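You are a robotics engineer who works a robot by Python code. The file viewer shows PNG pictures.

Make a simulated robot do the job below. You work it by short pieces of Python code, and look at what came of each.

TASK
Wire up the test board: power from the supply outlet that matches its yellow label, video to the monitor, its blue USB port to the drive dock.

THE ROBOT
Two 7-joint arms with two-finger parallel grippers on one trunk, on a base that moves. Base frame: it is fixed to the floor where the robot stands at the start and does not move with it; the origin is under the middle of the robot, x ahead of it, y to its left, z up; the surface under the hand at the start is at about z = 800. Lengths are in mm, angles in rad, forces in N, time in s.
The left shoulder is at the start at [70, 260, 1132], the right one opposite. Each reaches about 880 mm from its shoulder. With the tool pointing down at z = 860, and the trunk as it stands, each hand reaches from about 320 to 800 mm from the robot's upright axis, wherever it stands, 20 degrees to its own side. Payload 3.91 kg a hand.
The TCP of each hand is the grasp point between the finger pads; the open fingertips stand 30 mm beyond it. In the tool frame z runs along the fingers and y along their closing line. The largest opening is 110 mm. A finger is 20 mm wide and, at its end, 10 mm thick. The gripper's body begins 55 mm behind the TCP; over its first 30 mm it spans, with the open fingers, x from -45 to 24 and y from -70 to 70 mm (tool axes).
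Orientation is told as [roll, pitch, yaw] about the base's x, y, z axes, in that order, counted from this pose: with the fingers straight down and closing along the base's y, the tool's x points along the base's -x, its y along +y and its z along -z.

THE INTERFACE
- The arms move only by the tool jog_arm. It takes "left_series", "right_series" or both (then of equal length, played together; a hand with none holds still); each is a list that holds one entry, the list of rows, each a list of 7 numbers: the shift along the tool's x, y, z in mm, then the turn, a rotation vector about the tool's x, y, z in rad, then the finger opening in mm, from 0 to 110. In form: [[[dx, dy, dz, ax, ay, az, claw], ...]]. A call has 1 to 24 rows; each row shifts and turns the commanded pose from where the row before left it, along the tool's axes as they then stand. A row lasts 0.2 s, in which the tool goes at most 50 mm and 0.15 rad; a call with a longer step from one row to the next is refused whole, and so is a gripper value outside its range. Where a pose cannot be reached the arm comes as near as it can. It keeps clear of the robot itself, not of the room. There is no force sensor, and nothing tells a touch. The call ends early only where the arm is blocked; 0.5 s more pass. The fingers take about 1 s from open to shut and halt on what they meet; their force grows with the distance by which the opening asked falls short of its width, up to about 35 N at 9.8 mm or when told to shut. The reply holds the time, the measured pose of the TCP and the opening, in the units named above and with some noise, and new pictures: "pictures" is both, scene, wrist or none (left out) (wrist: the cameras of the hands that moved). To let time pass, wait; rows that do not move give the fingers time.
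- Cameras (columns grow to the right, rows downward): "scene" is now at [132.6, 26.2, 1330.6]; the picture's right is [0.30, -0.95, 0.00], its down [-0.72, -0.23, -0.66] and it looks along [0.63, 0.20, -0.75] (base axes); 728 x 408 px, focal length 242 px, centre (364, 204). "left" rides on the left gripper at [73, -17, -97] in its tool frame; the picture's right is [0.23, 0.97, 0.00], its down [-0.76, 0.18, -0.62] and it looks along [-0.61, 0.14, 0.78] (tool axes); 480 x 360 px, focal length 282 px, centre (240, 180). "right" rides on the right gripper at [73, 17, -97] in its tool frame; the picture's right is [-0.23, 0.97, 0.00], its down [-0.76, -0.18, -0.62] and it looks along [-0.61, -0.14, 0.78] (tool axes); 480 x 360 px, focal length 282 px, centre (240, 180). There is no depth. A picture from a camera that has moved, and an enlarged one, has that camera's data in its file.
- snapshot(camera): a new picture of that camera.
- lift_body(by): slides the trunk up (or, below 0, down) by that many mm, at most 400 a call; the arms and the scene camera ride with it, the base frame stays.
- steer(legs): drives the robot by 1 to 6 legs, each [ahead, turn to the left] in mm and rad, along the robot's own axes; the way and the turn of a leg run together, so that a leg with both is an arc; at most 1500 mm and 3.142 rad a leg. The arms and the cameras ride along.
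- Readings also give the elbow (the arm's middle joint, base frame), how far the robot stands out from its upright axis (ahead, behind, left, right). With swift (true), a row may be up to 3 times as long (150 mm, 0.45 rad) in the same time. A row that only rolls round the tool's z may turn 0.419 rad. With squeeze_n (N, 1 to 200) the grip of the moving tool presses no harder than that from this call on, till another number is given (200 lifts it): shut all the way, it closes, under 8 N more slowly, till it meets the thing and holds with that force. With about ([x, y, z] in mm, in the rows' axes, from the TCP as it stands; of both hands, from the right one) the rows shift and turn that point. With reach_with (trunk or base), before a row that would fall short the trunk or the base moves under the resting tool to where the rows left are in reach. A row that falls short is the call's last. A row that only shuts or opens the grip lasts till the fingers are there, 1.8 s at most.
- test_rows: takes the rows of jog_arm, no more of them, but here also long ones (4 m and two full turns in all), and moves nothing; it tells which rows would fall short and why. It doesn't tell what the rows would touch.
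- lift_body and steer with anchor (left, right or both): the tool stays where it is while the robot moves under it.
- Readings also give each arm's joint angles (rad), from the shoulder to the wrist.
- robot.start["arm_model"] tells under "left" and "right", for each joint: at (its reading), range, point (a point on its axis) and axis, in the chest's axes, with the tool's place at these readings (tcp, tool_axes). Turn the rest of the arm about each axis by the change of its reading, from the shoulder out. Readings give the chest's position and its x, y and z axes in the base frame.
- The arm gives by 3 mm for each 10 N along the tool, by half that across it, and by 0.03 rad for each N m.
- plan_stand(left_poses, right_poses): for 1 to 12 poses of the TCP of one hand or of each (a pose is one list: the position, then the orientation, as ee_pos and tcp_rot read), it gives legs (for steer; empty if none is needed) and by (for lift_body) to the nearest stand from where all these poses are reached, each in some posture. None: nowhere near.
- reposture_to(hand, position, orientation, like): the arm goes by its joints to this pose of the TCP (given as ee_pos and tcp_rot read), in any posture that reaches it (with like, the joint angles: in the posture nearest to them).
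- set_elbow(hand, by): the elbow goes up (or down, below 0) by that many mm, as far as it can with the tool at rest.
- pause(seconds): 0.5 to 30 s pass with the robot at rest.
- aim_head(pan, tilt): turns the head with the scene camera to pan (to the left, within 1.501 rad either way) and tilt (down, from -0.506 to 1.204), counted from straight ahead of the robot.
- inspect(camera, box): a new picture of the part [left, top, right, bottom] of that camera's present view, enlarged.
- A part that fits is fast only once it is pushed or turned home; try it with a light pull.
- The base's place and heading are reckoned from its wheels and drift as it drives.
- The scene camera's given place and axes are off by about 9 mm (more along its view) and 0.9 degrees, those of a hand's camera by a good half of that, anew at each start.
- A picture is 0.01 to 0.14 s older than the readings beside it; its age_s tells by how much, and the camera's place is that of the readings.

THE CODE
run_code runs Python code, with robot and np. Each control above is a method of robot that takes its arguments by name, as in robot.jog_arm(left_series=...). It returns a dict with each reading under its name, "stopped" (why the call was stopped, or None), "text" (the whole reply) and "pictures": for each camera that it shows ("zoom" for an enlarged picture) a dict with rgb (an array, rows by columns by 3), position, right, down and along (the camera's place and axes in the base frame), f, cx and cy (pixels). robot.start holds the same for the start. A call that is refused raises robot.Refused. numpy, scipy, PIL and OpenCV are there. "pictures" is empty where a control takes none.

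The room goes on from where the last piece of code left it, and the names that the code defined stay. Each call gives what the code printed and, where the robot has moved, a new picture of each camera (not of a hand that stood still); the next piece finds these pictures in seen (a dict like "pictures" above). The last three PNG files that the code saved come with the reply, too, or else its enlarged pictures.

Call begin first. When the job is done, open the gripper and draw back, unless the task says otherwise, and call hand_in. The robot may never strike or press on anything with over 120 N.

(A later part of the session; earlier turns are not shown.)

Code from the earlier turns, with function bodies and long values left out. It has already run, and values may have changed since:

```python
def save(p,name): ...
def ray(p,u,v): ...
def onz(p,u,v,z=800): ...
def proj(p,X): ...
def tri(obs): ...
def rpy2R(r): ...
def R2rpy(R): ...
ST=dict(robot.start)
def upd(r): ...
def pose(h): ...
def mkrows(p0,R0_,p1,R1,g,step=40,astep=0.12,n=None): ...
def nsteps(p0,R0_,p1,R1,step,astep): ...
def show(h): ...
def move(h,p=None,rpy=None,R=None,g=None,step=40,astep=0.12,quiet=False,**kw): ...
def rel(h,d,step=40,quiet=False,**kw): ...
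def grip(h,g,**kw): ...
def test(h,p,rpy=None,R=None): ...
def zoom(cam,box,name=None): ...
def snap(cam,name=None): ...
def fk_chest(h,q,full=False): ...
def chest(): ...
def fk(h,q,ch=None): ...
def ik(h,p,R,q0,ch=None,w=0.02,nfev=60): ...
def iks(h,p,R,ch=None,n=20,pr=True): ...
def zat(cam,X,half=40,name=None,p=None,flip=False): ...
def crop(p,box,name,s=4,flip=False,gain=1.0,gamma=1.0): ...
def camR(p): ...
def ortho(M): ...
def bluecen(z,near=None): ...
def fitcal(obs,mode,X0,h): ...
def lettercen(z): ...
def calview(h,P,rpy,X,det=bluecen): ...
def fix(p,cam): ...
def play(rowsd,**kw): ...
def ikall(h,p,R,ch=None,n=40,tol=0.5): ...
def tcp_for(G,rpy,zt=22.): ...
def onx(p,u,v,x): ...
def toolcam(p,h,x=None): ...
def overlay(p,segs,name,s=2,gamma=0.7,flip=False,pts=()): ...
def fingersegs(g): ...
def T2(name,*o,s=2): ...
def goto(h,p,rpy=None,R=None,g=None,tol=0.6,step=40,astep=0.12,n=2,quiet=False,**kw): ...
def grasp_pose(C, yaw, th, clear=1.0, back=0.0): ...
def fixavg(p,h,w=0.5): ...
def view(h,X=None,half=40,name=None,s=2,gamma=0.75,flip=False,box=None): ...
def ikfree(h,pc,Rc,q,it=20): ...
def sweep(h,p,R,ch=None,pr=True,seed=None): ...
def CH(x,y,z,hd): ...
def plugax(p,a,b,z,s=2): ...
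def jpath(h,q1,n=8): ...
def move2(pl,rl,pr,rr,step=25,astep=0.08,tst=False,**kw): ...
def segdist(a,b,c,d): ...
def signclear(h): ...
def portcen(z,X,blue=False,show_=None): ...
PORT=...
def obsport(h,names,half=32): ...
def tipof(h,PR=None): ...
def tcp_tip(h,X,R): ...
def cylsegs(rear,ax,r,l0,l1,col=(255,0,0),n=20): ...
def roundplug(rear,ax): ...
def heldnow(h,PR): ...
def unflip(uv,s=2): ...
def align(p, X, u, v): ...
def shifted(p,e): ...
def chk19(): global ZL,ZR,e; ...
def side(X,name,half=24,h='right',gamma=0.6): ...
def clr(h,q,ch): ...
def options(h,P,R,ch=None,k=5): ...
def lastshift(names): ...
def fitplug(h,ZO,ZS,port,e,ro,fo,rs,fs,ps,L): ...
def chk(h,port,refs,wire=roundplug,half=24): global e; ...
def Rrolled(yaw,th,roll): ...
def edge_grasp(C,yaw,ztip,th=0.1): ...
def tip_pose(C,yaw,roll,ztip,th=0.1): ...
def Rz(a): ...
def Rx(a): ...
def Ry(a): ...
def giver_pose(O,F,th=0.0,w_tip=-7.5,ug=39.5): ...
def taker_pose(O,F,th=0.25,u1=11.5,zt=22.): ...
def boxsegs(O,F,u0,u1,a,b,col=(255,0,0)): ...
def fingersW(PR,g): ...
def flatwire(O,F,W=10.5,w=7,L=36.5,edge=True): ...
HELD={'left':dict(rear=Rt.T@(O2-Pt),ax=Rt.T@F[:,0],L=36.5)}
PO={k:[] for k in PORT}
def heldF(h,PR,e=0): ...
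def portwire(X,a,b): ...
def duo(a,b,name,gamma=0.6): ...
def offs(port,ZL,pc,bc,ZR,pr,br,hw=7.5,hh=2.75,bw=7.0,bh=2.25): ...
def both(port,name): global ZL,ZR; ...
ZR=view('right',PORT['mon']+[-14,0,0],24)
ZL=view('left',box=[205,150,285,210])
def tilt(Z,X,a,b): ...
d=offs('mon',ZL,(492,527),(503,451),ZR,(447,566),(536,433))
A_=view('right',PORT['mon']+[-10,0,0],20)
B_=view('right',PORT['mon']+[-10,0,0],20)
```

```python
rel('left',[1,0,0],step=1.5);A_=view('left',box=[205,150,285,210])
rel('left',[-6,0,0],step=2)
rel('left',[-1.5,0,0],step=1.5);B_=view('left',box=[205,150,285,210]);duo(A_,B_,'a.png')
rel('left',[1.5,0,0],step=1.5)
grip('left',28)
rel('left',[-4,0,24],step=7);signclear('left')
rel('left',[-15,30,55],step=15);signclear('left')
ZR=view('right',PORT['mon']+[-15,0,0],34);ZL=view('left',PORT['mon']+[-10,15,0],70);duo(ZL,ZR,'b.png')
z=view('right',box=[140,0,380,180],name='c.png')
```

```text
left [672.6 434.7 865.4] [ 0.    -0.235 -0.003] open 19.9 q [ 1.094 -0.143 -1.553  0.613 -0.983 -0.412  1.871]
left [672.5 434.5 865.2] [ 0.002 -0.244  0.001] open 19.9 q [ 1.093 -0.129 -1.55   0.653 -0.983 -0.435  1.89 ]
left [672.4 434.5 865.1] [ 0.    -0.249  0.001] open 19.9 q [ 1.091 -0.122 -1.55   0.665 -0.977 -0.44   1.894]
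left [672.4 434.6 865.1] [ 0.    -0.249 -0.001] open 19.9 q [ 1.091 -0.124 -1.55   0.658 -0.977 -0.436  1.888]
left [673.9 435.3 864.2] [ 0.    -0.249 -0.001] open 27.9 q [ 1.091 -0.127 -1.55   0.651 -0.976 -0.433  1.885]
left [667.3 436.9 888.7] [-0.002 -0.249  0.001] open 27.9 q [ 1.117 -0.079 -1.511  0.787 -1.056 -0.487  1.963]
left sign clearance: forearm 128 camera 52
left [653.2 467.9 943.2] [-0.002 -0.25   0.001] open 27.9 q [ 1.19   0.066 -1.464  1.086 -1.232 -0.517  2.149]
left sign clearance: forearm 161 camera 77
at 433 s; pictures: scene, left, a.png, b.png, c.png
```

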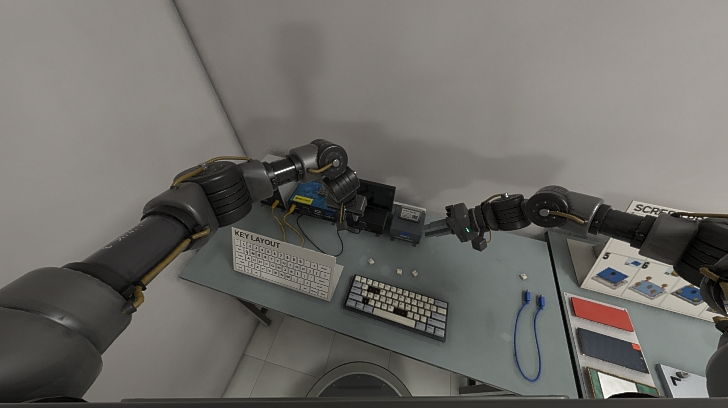

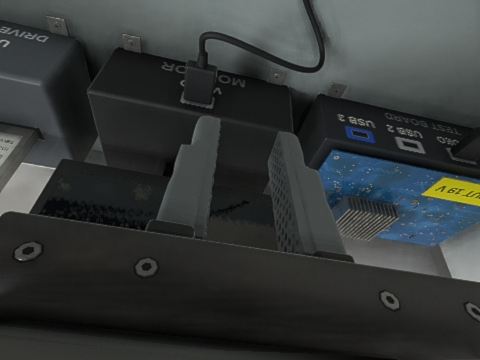

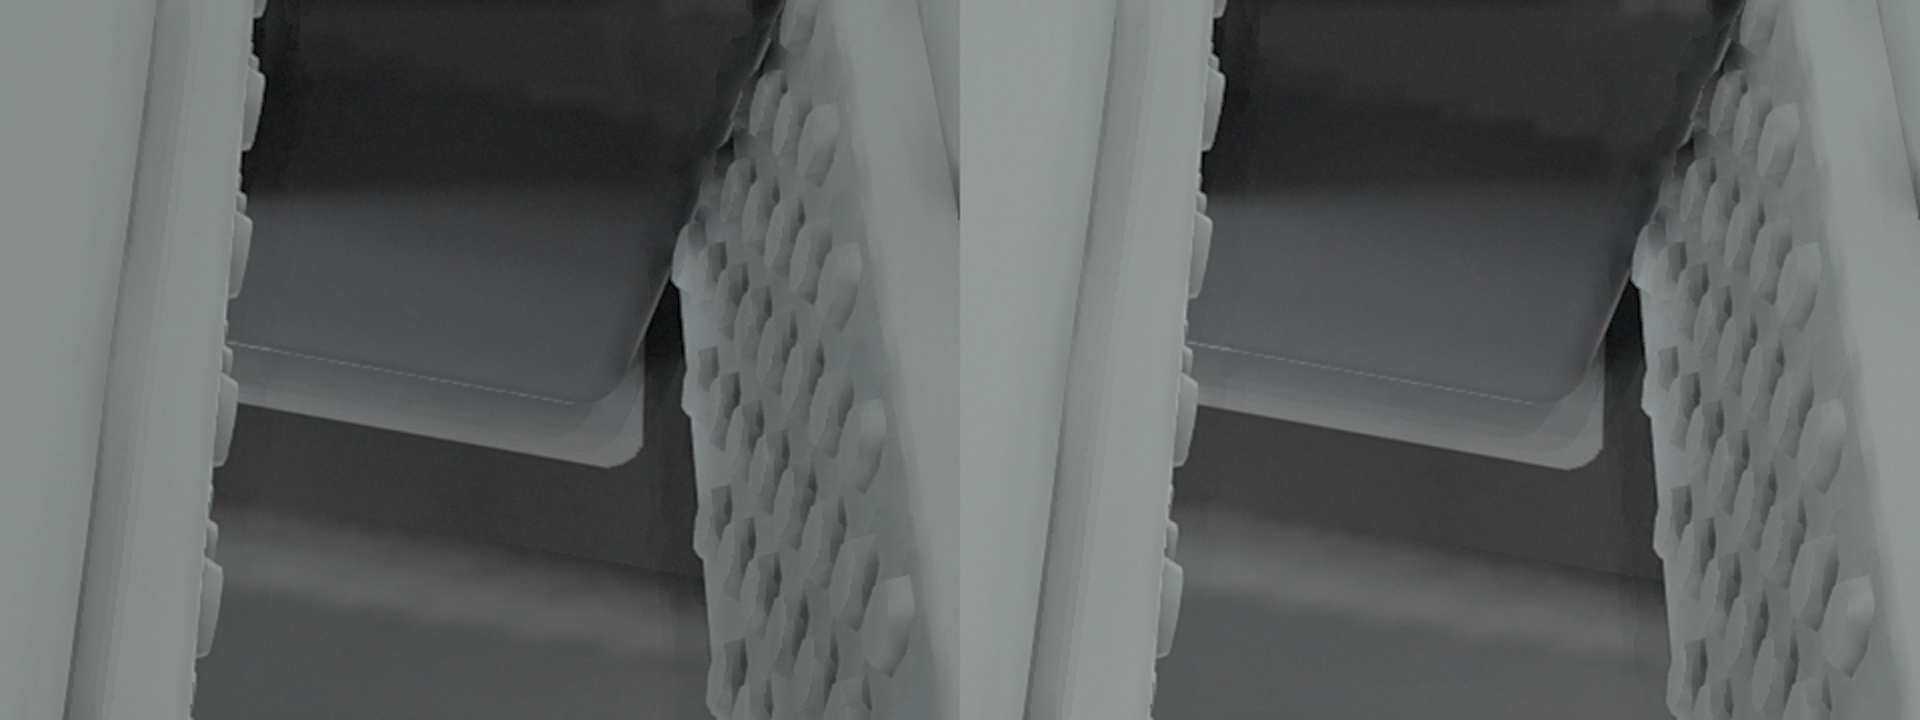

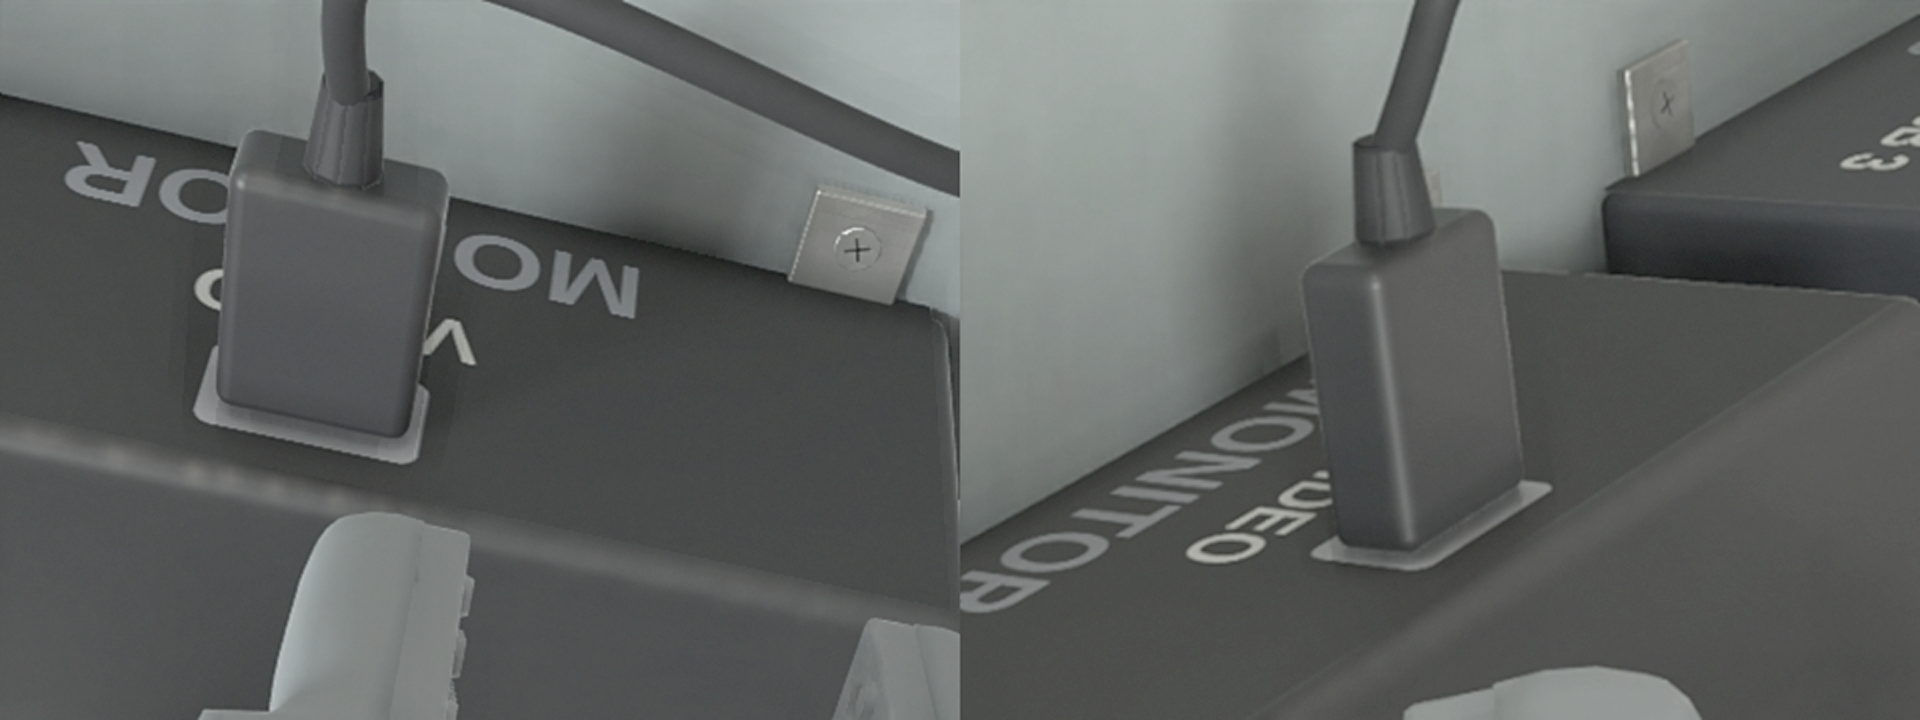

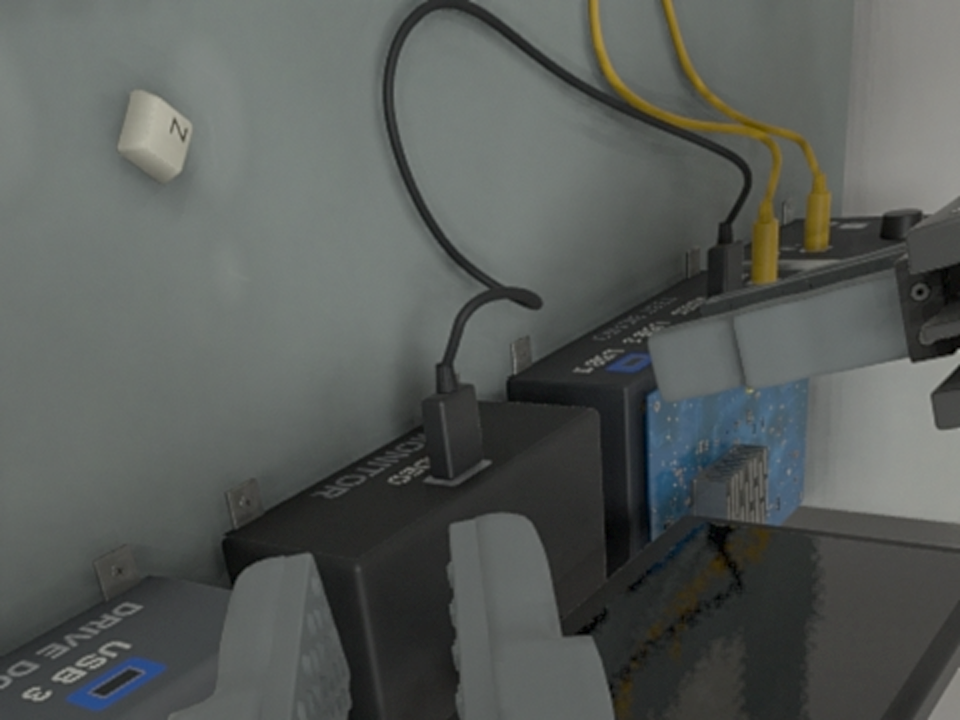

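```python
import inspect as _i
print(PORT); print(HELD); print(ST.keys())
s=robot.snapshot(camera='scene')
```

```text
{'19': array([692.7, 778.5, 846. ]), 'pow': array([692.7, 707. , 846.4]), 'vid': array([692.7, 659.7, 847. ]), 'usb2': array([692.7, 612.3, 847. ]), 'usb3': array([692.6, 568. , 847. ]), 'mon': array([692.7, 437. , 847.3]), 'dock': array([693., 280., 846.]), '12': array([692.6, 838.3, 846. ])}
{'left': {'rear': array([11.7 , -0.16, 16.2 ]), 'ax': array([-0.97 ,  0.   ,  0.243]), 'L': 37.0}}
dict_keys(['stopped', 'text', 't', 'left_ee_pos', 'left_tcp_rot', 'left_opening', 'left_joint angles', 'left_elbow', 'right_ee_pos', 'right_tcp_rot', 'right_opening', 'right_joint angles', 'right_elbow', 'trunk travel left (down, up)', 'robot x, y, heading', 'stands out', 'chest position', 'chest axes', 'head pan, tilt', 'pictures', 'arm_model', 'right hand out of reach, approached as far as the arm can', "right joints allow a turn about the tool's z of", "left joints allow a turn about the tool's z of", 'left hand out of reach, approached as far as the arm can'])
at 433 s; pictures: none, as the robot has not moved
```

```python
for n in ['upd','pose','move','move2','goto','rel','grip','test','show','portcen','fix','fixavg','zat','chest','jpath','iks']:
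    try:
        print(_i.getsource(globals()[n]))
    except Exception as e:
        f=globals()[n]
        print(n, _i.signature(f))
show()
p=view('scene',name='s.png')
```

```text
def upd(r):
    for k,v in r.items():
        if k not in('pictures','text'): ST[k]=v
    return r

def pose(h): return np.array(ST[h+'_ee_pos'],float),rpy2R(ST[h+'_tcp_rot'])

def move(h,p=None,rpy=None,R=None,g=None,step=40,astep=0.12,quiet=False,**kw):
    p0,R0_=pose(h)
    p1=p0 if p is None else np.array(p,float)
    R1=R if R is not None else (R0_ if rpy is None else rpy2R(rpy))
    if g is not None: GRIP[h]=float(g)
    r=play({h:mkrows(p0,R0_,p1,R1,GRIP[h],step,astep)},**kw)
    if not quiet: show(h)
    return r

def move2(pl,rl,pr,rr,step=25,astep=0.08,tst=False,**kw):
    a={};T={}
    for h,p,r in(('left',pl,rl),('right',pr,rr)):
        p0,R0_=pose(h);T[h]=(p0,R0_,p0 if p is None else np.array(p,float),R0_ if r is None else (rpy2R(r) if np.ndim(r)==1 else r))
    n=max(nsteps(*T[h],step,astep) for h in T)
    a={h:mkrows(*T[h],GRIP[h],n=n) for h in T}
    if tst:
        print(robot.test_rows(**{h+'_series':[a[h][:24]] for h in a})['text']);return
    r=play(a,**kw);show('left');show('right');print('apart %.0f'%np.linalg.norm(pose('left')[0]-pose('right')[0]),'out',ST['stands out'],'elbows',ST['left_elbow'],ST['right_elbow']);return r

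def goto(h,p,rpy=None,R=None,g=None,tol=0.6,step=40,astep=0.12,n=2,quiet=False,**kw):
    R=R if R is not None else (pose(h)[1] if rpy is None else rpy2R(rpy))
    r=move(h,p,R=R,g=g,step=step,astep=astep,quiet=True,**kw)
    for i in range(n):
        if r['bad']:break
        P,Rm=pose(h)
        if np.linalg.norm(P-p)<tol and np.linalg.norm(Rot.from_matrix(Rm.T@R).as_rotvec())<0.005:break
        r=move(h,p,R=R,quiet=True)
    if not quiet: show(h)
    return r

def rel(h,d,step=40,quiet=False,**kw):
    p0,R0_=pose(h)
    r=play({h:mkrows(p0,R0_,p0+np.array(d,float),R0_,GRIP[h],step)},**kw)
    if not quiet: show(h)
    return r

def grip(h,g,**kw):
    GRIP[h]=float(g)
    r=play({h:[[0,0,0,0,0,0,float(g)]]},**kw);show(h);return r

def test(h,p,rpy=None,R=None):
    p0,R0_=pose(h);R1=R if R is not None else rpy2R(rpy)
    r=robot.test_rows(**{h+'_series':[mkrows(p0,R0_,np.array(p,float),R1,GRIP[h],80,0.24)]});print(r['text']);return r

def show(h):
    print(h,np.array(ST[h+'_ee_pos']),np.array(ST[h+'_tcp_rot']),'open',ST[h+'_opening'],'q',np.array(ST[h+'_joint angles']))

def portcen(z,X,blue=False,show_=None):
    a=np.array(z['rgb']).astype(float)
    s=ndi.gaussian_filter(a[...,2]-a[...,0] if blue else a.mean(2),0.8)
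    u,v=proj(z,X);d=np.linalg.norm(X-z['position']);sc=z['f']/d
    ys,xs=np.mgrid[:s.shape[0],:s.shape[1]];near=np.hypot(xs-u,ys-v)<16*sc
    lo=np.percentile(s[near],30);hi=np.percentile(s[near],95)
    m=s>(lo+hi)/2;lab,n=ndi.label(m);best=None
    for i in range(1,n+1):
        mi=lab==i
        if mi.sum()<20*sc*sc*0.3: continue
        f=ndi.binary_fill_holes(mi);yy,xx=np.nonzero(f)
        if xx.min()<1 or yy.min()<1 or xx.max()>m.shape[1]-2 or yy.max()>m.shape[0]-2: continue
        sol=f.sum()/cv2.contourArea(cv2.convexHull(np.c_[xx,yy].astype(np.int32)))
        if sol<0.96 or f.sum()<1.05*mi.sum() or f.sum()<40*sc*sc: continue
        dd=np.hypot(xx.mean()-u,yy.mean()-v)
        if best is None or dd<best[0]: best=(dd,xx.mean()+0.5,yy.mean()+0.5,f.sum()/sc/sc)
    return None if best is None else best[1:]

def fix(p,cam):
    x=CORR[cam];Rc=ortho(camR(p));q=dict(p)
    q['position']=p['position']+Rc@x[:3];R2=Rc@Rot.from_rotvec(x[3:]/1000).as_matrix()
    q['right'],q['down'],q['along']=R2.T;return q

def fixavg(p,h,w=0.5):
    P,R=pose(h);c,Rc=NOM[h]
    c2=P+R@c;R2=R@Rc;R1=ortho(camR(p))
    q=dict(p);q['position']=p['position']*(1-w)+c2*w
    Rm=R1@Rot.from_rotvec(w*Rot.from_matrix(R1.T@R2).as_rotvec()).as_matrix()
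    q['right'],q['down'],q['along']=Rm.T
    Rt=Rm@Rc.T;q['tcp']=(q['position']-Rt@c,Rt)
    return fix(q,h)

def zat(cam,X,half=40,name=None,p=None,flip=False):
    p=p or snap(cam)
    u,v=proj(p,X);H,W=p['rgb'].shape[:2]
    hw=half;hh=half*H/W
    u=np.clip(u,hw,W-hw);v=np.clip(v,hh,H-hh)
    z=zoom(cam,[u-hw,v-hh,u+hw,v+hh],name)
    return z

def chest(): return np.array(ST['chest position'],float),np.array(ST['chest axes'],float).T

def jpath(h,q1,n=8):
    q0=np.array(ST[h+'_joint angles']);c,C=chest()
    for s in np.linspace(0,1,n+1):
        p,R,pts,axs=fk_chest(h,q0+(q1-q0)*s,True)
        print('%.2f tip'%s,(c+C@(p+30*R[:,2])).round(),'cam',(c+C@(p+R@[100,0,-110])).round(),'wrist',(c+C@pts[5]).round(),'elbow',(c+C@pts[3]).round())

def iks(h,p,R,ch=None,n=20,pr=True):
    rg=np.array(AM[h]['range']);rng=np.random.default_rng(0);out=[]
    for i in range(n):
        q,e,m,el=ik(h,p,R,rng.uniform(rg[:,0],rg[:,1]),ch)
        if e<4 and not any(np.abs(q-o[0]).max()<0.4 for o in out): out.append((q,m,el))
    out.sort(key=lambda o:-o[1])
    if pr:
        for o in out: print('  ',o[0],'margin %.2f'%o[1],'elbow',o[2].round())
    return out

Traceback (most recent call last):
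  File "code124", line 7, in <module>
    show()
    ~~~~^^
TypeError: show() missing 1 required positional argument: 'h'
at 433 s; pictures: none, as the robot has not moved
```

```python
show('left');show('right')
for k in ['robot x, y, heading','stands out','chest position','trunk travel left (down, up)','left_elbow','right_elbow']: print(k,ST[k])
p=view('scene',name='s.png')
```

```text
left [653.2 467.9 943.2] [-0.002 -0.25   0.001] open 27.9 q [ 1.19   0.066 -1.464  1.086 -1.232 -0.517  2.149]
right [632.1 210.  999. ] [0.947 0.002 0.152] open 16.7 q [ 1.058  0.942 -1.539  1.714 -0.52   0.309  2.414]
robot x, y, heading [87.2, 259.2, 0.3]
stands out [633.0, 284.0, 327.0, 619.0]
chest position [91.5, 259.5, 1372.7]
trunk travel left (down, up) [-883.0, 57.0]
left_elbow [421.7, 626.3, 1236.1]
right_elbow [526.2, -179.4, 1251.0]
at 433 s; pictures: s.png
```

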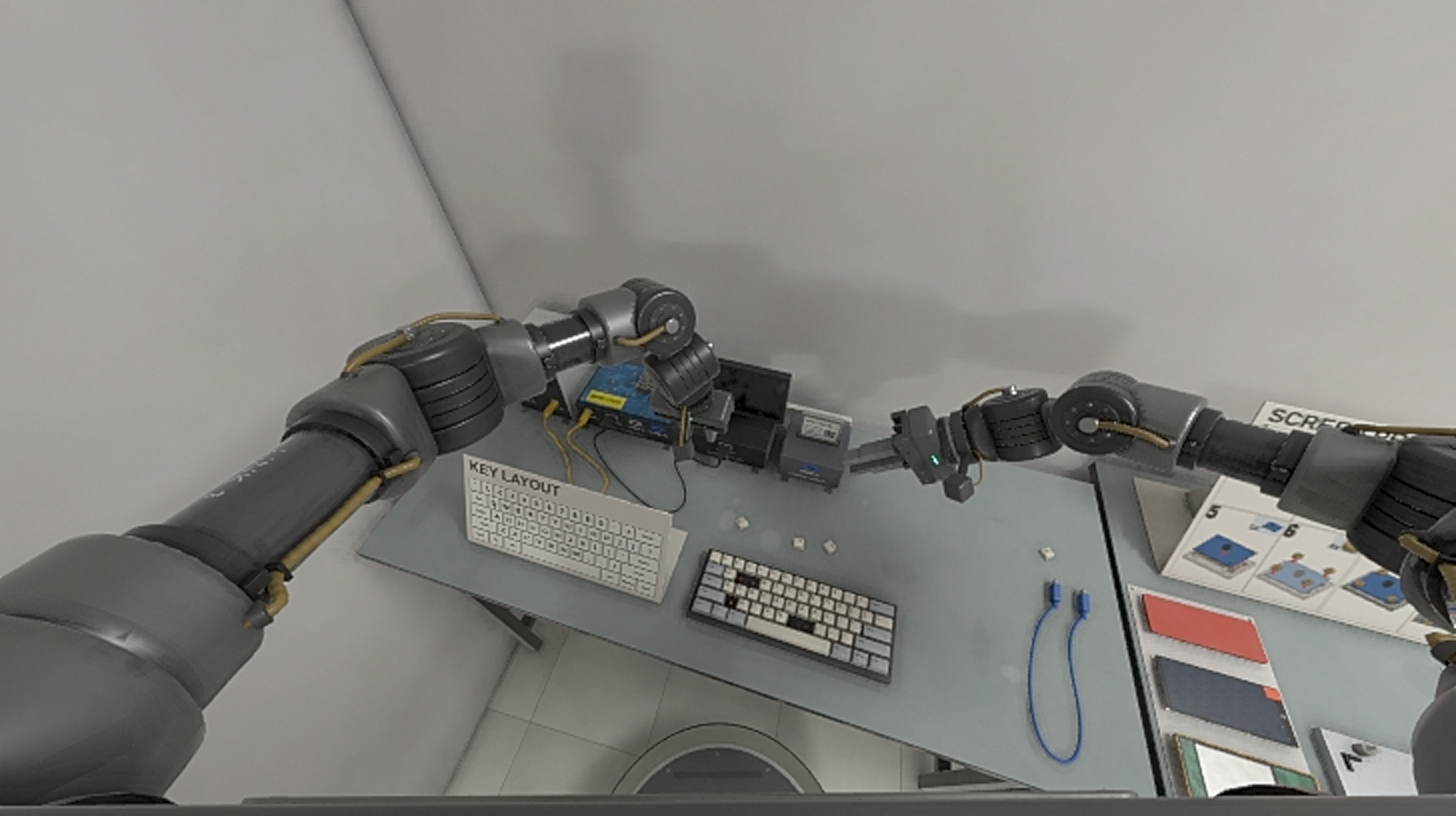

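```python
PO['dock']=[];PO['usb3']=[]
a=view('left',name='a.png');b=view('right',name='b.png')
obsport('left',['dock','usb3']);obsport('right',['dock','usb3'])
z=view('scene',PORT['dock'],40,'c.png')
```

```text
usb3 [692.6   565.467 845.889] area 240
dock [693.    276.971 848.171] area 162
usb3 [692.6   567.852 843.842] area 104
at 433 s; pictures: a.png, b.png, c.png
```

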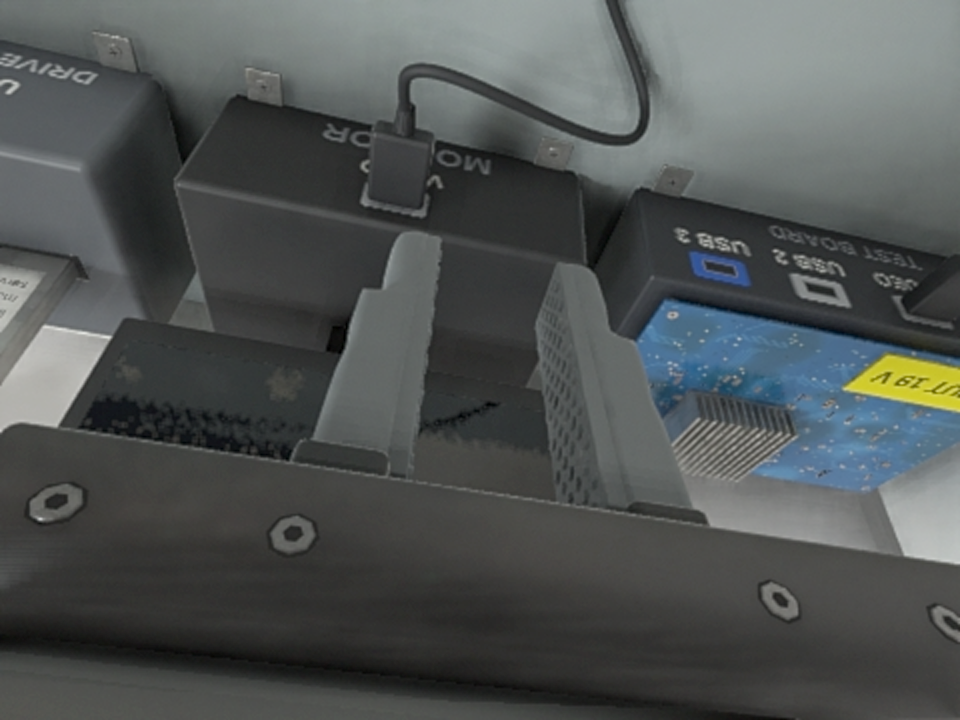

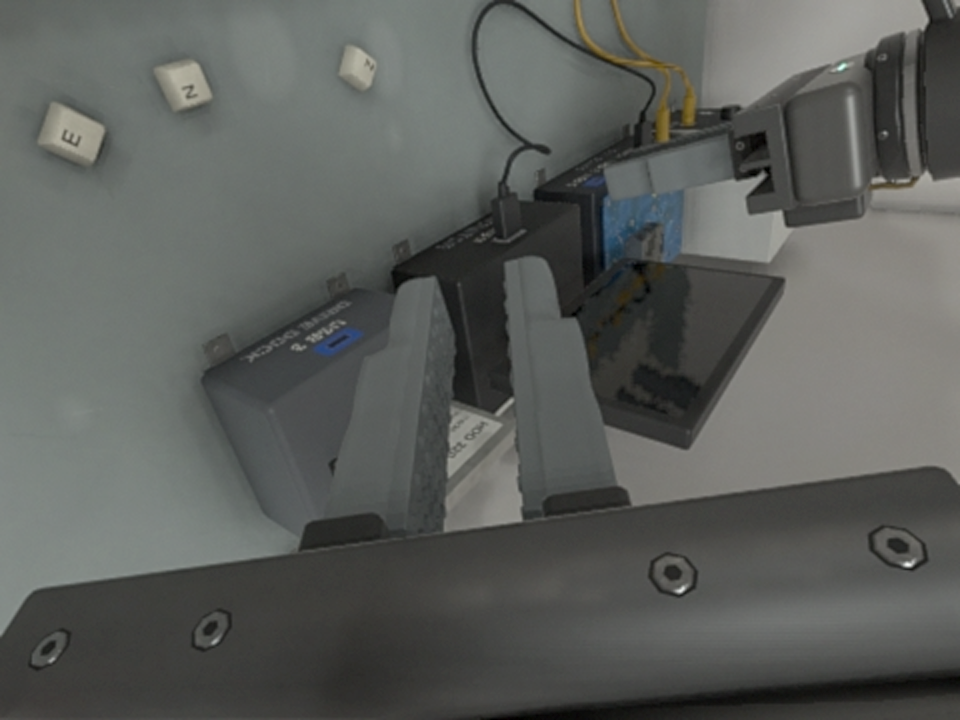

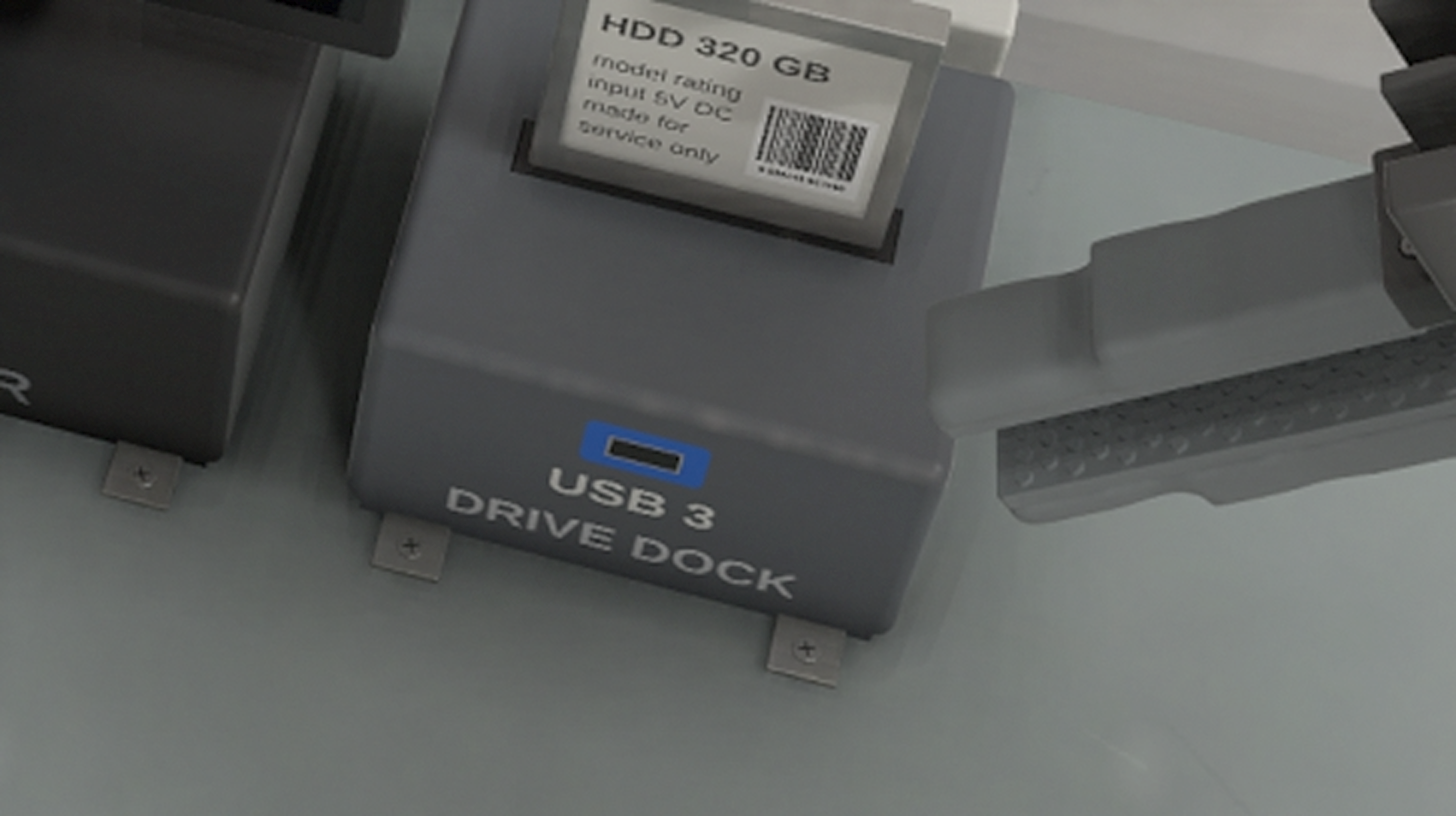

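```python
PORT['dock']=np.array([693.,277.5,847.3])
for hd in (-0.11,-0.25):
  for z in (1300,1390):
    print('hd',hd,'z',z)
    ch=CH(91,259,z,hd)
    for y in(-130,-170):
        P,R=giver_pose(np.array([590,y,808.]),Rz(-0.11));sweep('right',P,R,ch)
    for O in ([595,150,950],[595,100,950],[580,60,950]):
        F=Rz(0.0)@Rx(0.785)
        print('  ho',O);sweep('right',*giver_pose(np.array(O,float),F),ch);sweep('left',*taker_pose(np.array(O,float),F,0.25,11),ch)
```

```text
hd -0.11 z 1300
    q3 -0.09..0.52 q7 -0.6..1.0 m0.21 | q3 -1.12..-2.51 q7 1.9..2.5 m0.47
    q3 -0.06..0.46 q7 -0.8..0.9 m0.23 | q3 -1.00..-2.53 q7 1.7..2.5 m0.48
  ho [595, 150, 950]
    q3 -0.83..-2.51 q7 2.1..2.9 m0.58
    q3 -0.48..-1.93 q7 2.4..3.0 m0.42
  ho [595, 100, 950]
    q3 -0.86..-2.49 q7 2.1..2.8 m0.62
    q3 -0.30..-1.84 q7 2.1..3.0 m0.47 | q3 -2.46..-2.52 q7 -2.9..-2.9 m0.06
  ho [580, 60, 950]
    q3 -0.87..-2.53 q7 2.1..2.8 m0.65
    q3 -0.21..-1.74 q7 1.9..3.0 m0.48 | q3 -2.31..-2.52 q7 -3.0..-2.8 m0.13
hd -0.11 z 1390
    q3 0.96..-2.51 q7 -1.7..2.5 m0.61
    q3 1.09..-2.51 q7 -1.7..2.4 m0.65
  ho [595, 150, 950]
    q3 -0.66..-2.50 q7 1.8..2.8 m0.71
    q3 0.18..-2.32 q7 1.4..3.0 m0.71
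  ho [595, 100, 950]
    q3 -0.73..-2.50 q7 1.8..2.8 m0.74
    q3 -0.05..-2.19 q7 1.3..3.0 m0.62
  ho [580, 60, 950]
    q3 -0.75..-2.49 q7 1.8..2.7 m0.76
    q3 -0.21..-2.09 q7 1.2..3.0 m0.54
hd -0.25 z 1300
    q3 -0.12..-2.51 q7 -1.2..2.5 m0.45
    q3 0.05..-2.49 q7 -1.3..2.4 m0.47
  ho [595, 150, 950]
    q3 -0.93..-2.45 q7 2.0..2.9 m0.61
    q3 -0.46..-1.89 q7 2.5..3.0 m0.35
  ho [595, 100, 950]
    q3 -0.97..-2.53 q7 2.0..2.9 m0.66
    q3 -0.40..-1.75 q7 2.4..3.0 m0.40 | q3 -2.52..-2.52 q7 -3.0..-3.0 m0.04
  ho [580, 60, 950]
    q3 -1.02..-2.49 q7 2.0..2.8 m0.67
    q3 -0.27..-1.63 q7 2.2..3.0 m0.41 | q3 -2.34..-2.50 q7 -2.9..-2.8 m0.12
hd -0.25 z 1390
    q3 0.76..-0.78 q7 -1.2..1.0 m0.52 | q3 0.76..-0.02 q7 -1.2..-0.1 m0.40
    q3 -2.51..-2.53 q7 2.1..2.3 m0.15 | q3 -2.52..-2.48 q7 2.1..2.1 m0.08
  ho [595, 150, 950]
    q3 -0.65..-2.53 q7 1.6..2.9 m0.60
    q3 0.25..-2.39 q7 1.6..3.0 m0.72
  ho [595, 100, 950]
    q3 1.11..1.10 q7 0.7..0.7 m0.05 | q3 -0.80..-2.49 q7 1.6..2.8 m0.67
    q3 0.17..-2.20 q7 1.3..3.0 m0.73
  ho [580, 60, 950]
    q3 -0.88..-2.53 q7 1.6..2.8 m0.74
    q3 -0.01..-2.10 q7 1.2..3.0 m0.66
at 433 s; pictures: none, as the robot has not moved
```

```python
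r=move('left',[635,500,985],rpy=[0,-0.3,0])
r=move('left',[620,610,990],rpy=[0,-0.4,0]);signclear('left')
r=upd(robot.steer(legs=[[0,-0.41]],anchor='left'));print(r['stopped'],ST['robot x, y, heading'],ST['stands out'],ST['chest position']);show('left');show('right')
p=view('scene',name='s.png')
```

```text
left [637.  498.3 987.2] [ 0.002 -0.304  0.002] open 27.9 q [ 1.26   0.202 -1.484  1.356 -1.293 -0.517  2.307]
left [617.6 612.3 987.5] [ 0.001 -0.395  0.   ] open 27.9 q [ 1.225  0.503 -1.466  1.529 -1.145 -0.532  2.124]
left sign clearance: forearm 168 camera 90
None [89.7, 259.2, -0.104] [540.0, 284.0, 657.0, 620.0] [90.3, 258.1, 1373.3]
left [618.7 611.  987.3] [ 0.003 -0.397  0.003] open 27.9 q [ 1.096  1.107 -1.436  1.967 -1.087 -0.609  2.365]
right [566.   -2.5 998.7] [ 0.95   0.001 -0.264] open 16.7 q [ 1.047  0.944 -1.524  1.716 -0.525  0.304  2.414]
at 440 s; pictures: scene, right, left, s.png
```

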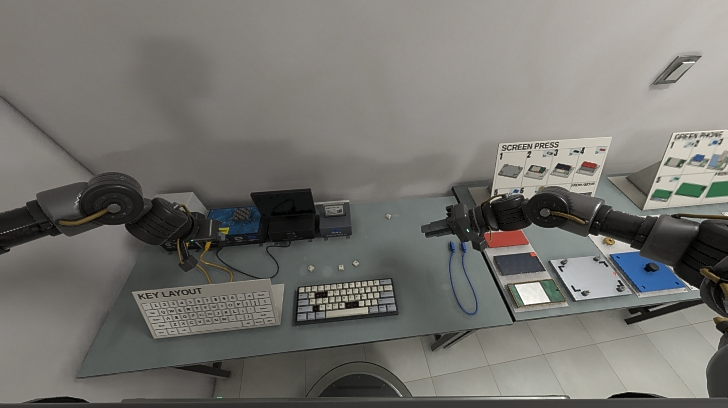

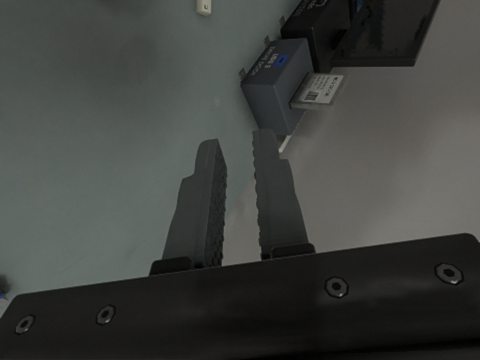

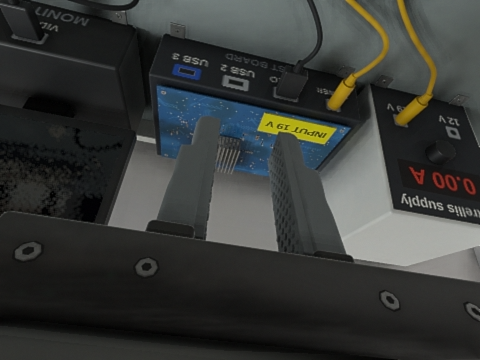

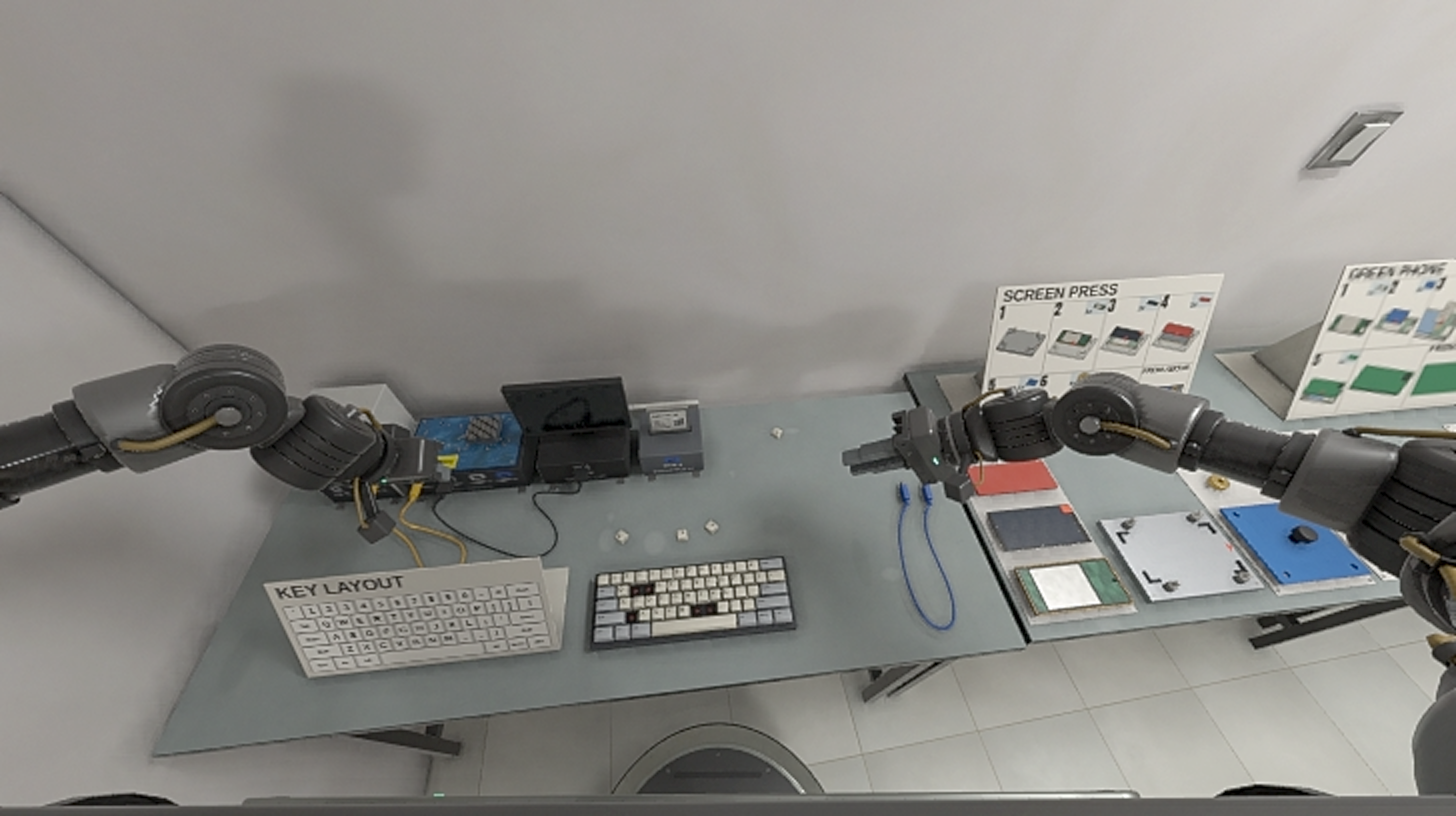

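```python
r=goto('right',[615,-130,905],rpy=[0,0,-0.11],g=20)
VA=view('right',name='a.png',flip=True)
ZA=view('right',[610,-148,812],60,'b.png')
```

```text
right [ 616.3 -130.8  905.6] [ 0.     0.004 -0.117] open 20.3 q [ 1.326  0.579 -1.874  1.232 -1.094 -0.049  2.253]
at 444 s; pictures: scene, right, a.png, b.png
```

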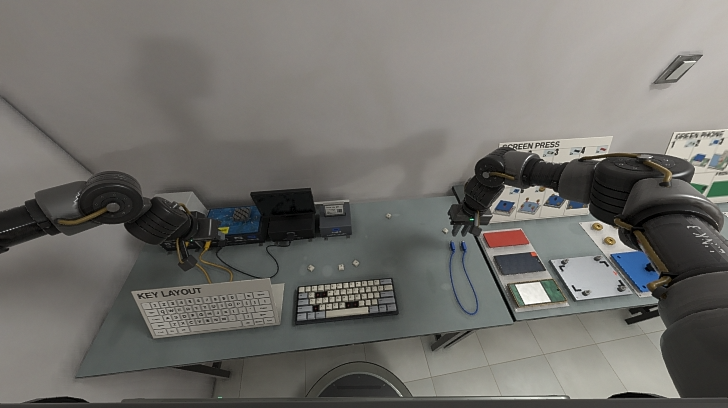

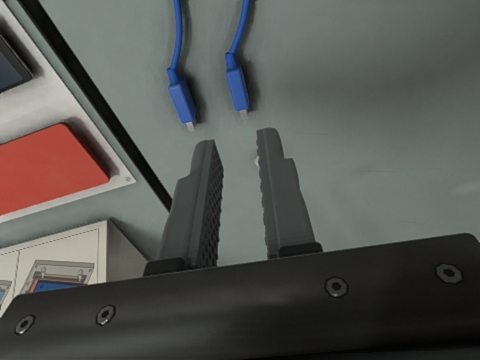

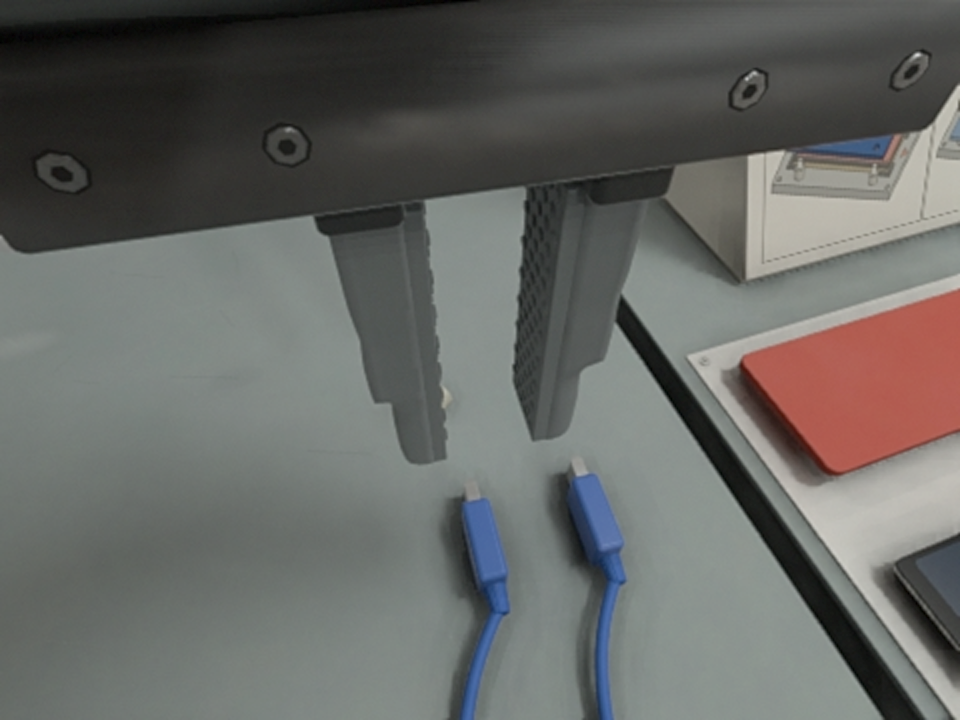

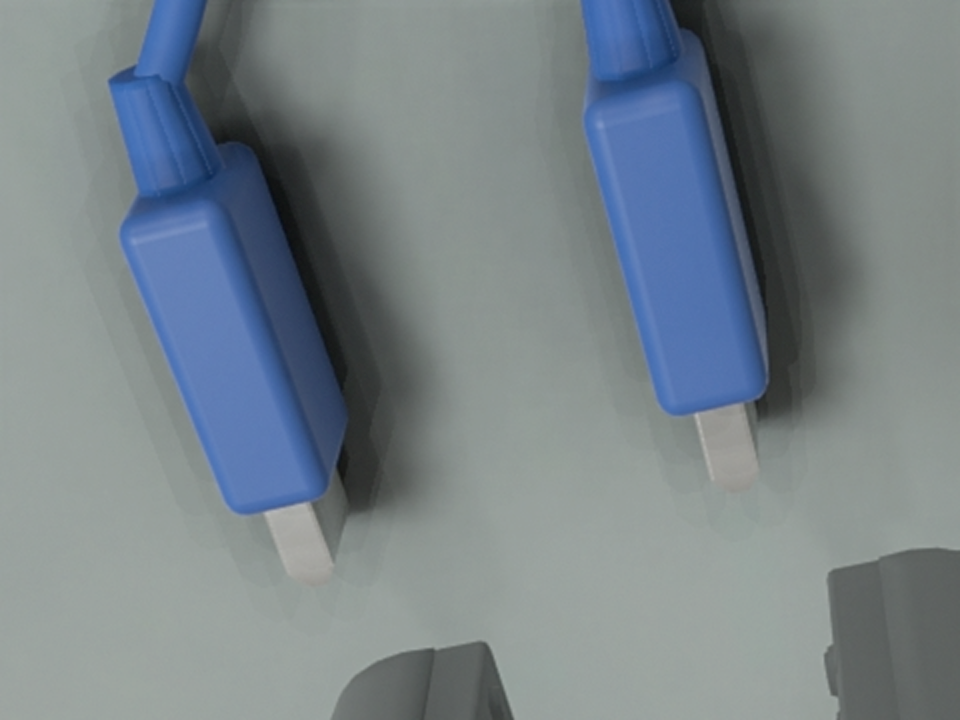

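```python
C1,y1=plugax(ZA,(640,103),(717,407),817)
C2,y2=plugax(ZA,(170,226),(277,507),817)
def OF(C,yaw,zc=808.):
    F=Rz(yaw);O=np.array([C[0],C[1],zc])-14*F[:,0];return O,F
O1,F1=OF(C1,y1);O2,F2=OF(C2,y2)
overlay(ZA,flatwire(O1,F1,9,6,38)+flatwire(O2,F2,9,6,38),'b.png')
print(O1,O2)
```

```text
centre [ 605.7   -127.792  817.   ] len 26.4 yaw -0.098
centre [ 601.883 -167.61   817.   ] len 25.9 yaw -0.108
[ 591.767 -126.424  808.   ] [ 587.964 -166.106  808.   ]
at 444 s; pictures: b.png
```

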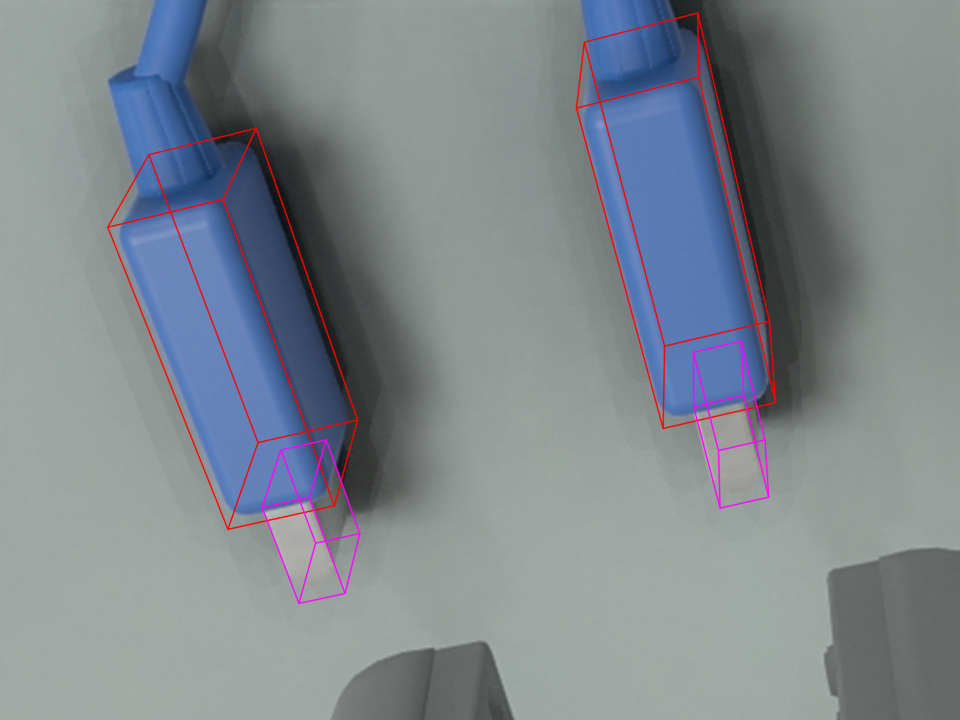

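```python
PG,RG=giver_pose(O1,F1,0,-6,39.3);print(PG)
r=goto('right',PG+[0,0,22],R=RG,g=20,step=25)
Z=view('right',O1+F1@[25,0,0],45)
overlay(Z,flatwire(O1,F1,9,6,37)+fingersW((PG,RG),20),'b.png')
```

```text
[ 630.878 -130.265  832.   ]
right [ 630.9 -128.5  852.8] [ 0.001  0.001 -0.1  ] open 20.3 q [ 1.243  0.473 -1.934  0.997 -0.983  0.016  2.149]
at 446 s; pictures: scene, right, b.png
```

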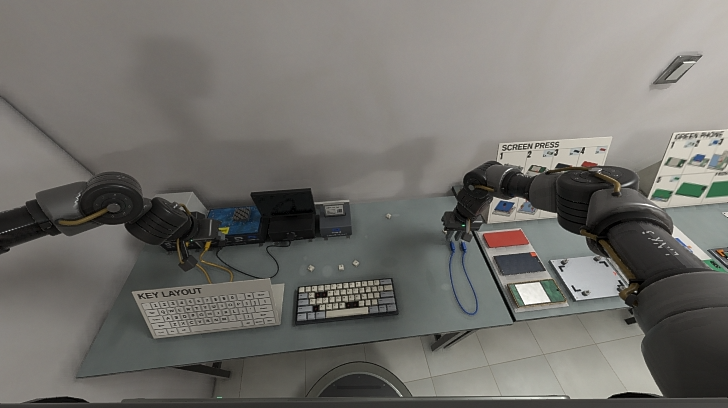

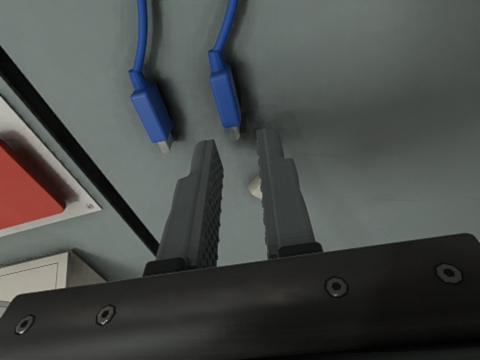

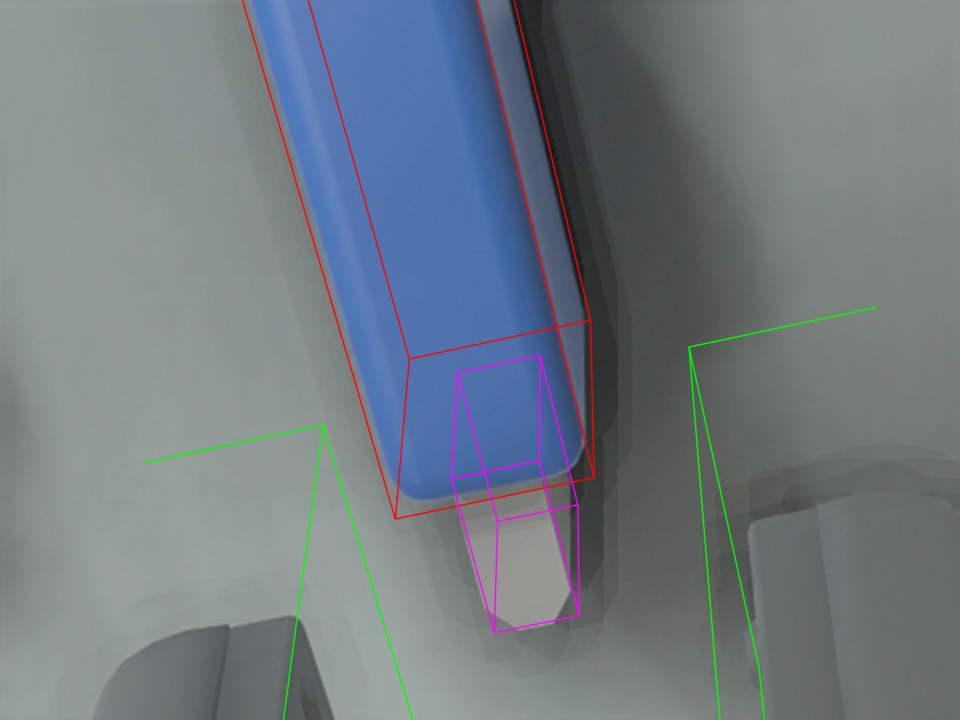

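```python
r=goto('right',PG,R=RG,g=16,step=10)
Z=view('right',O1+F1@[25,0,0],45)
overlay(Z,flatwire(O1,F1,9,6,37)+fingersW(Z['tcp'],16),'b.png')
```

```text
right [ 633.  -130.5  831.6] [ 0.002  0.001 -0.101] open 15.6 q [ 1.201  0.431 -1.943  0.894 -0.951  0.045  2.105]
at 449 s; pictures: scene, right, b.png
```

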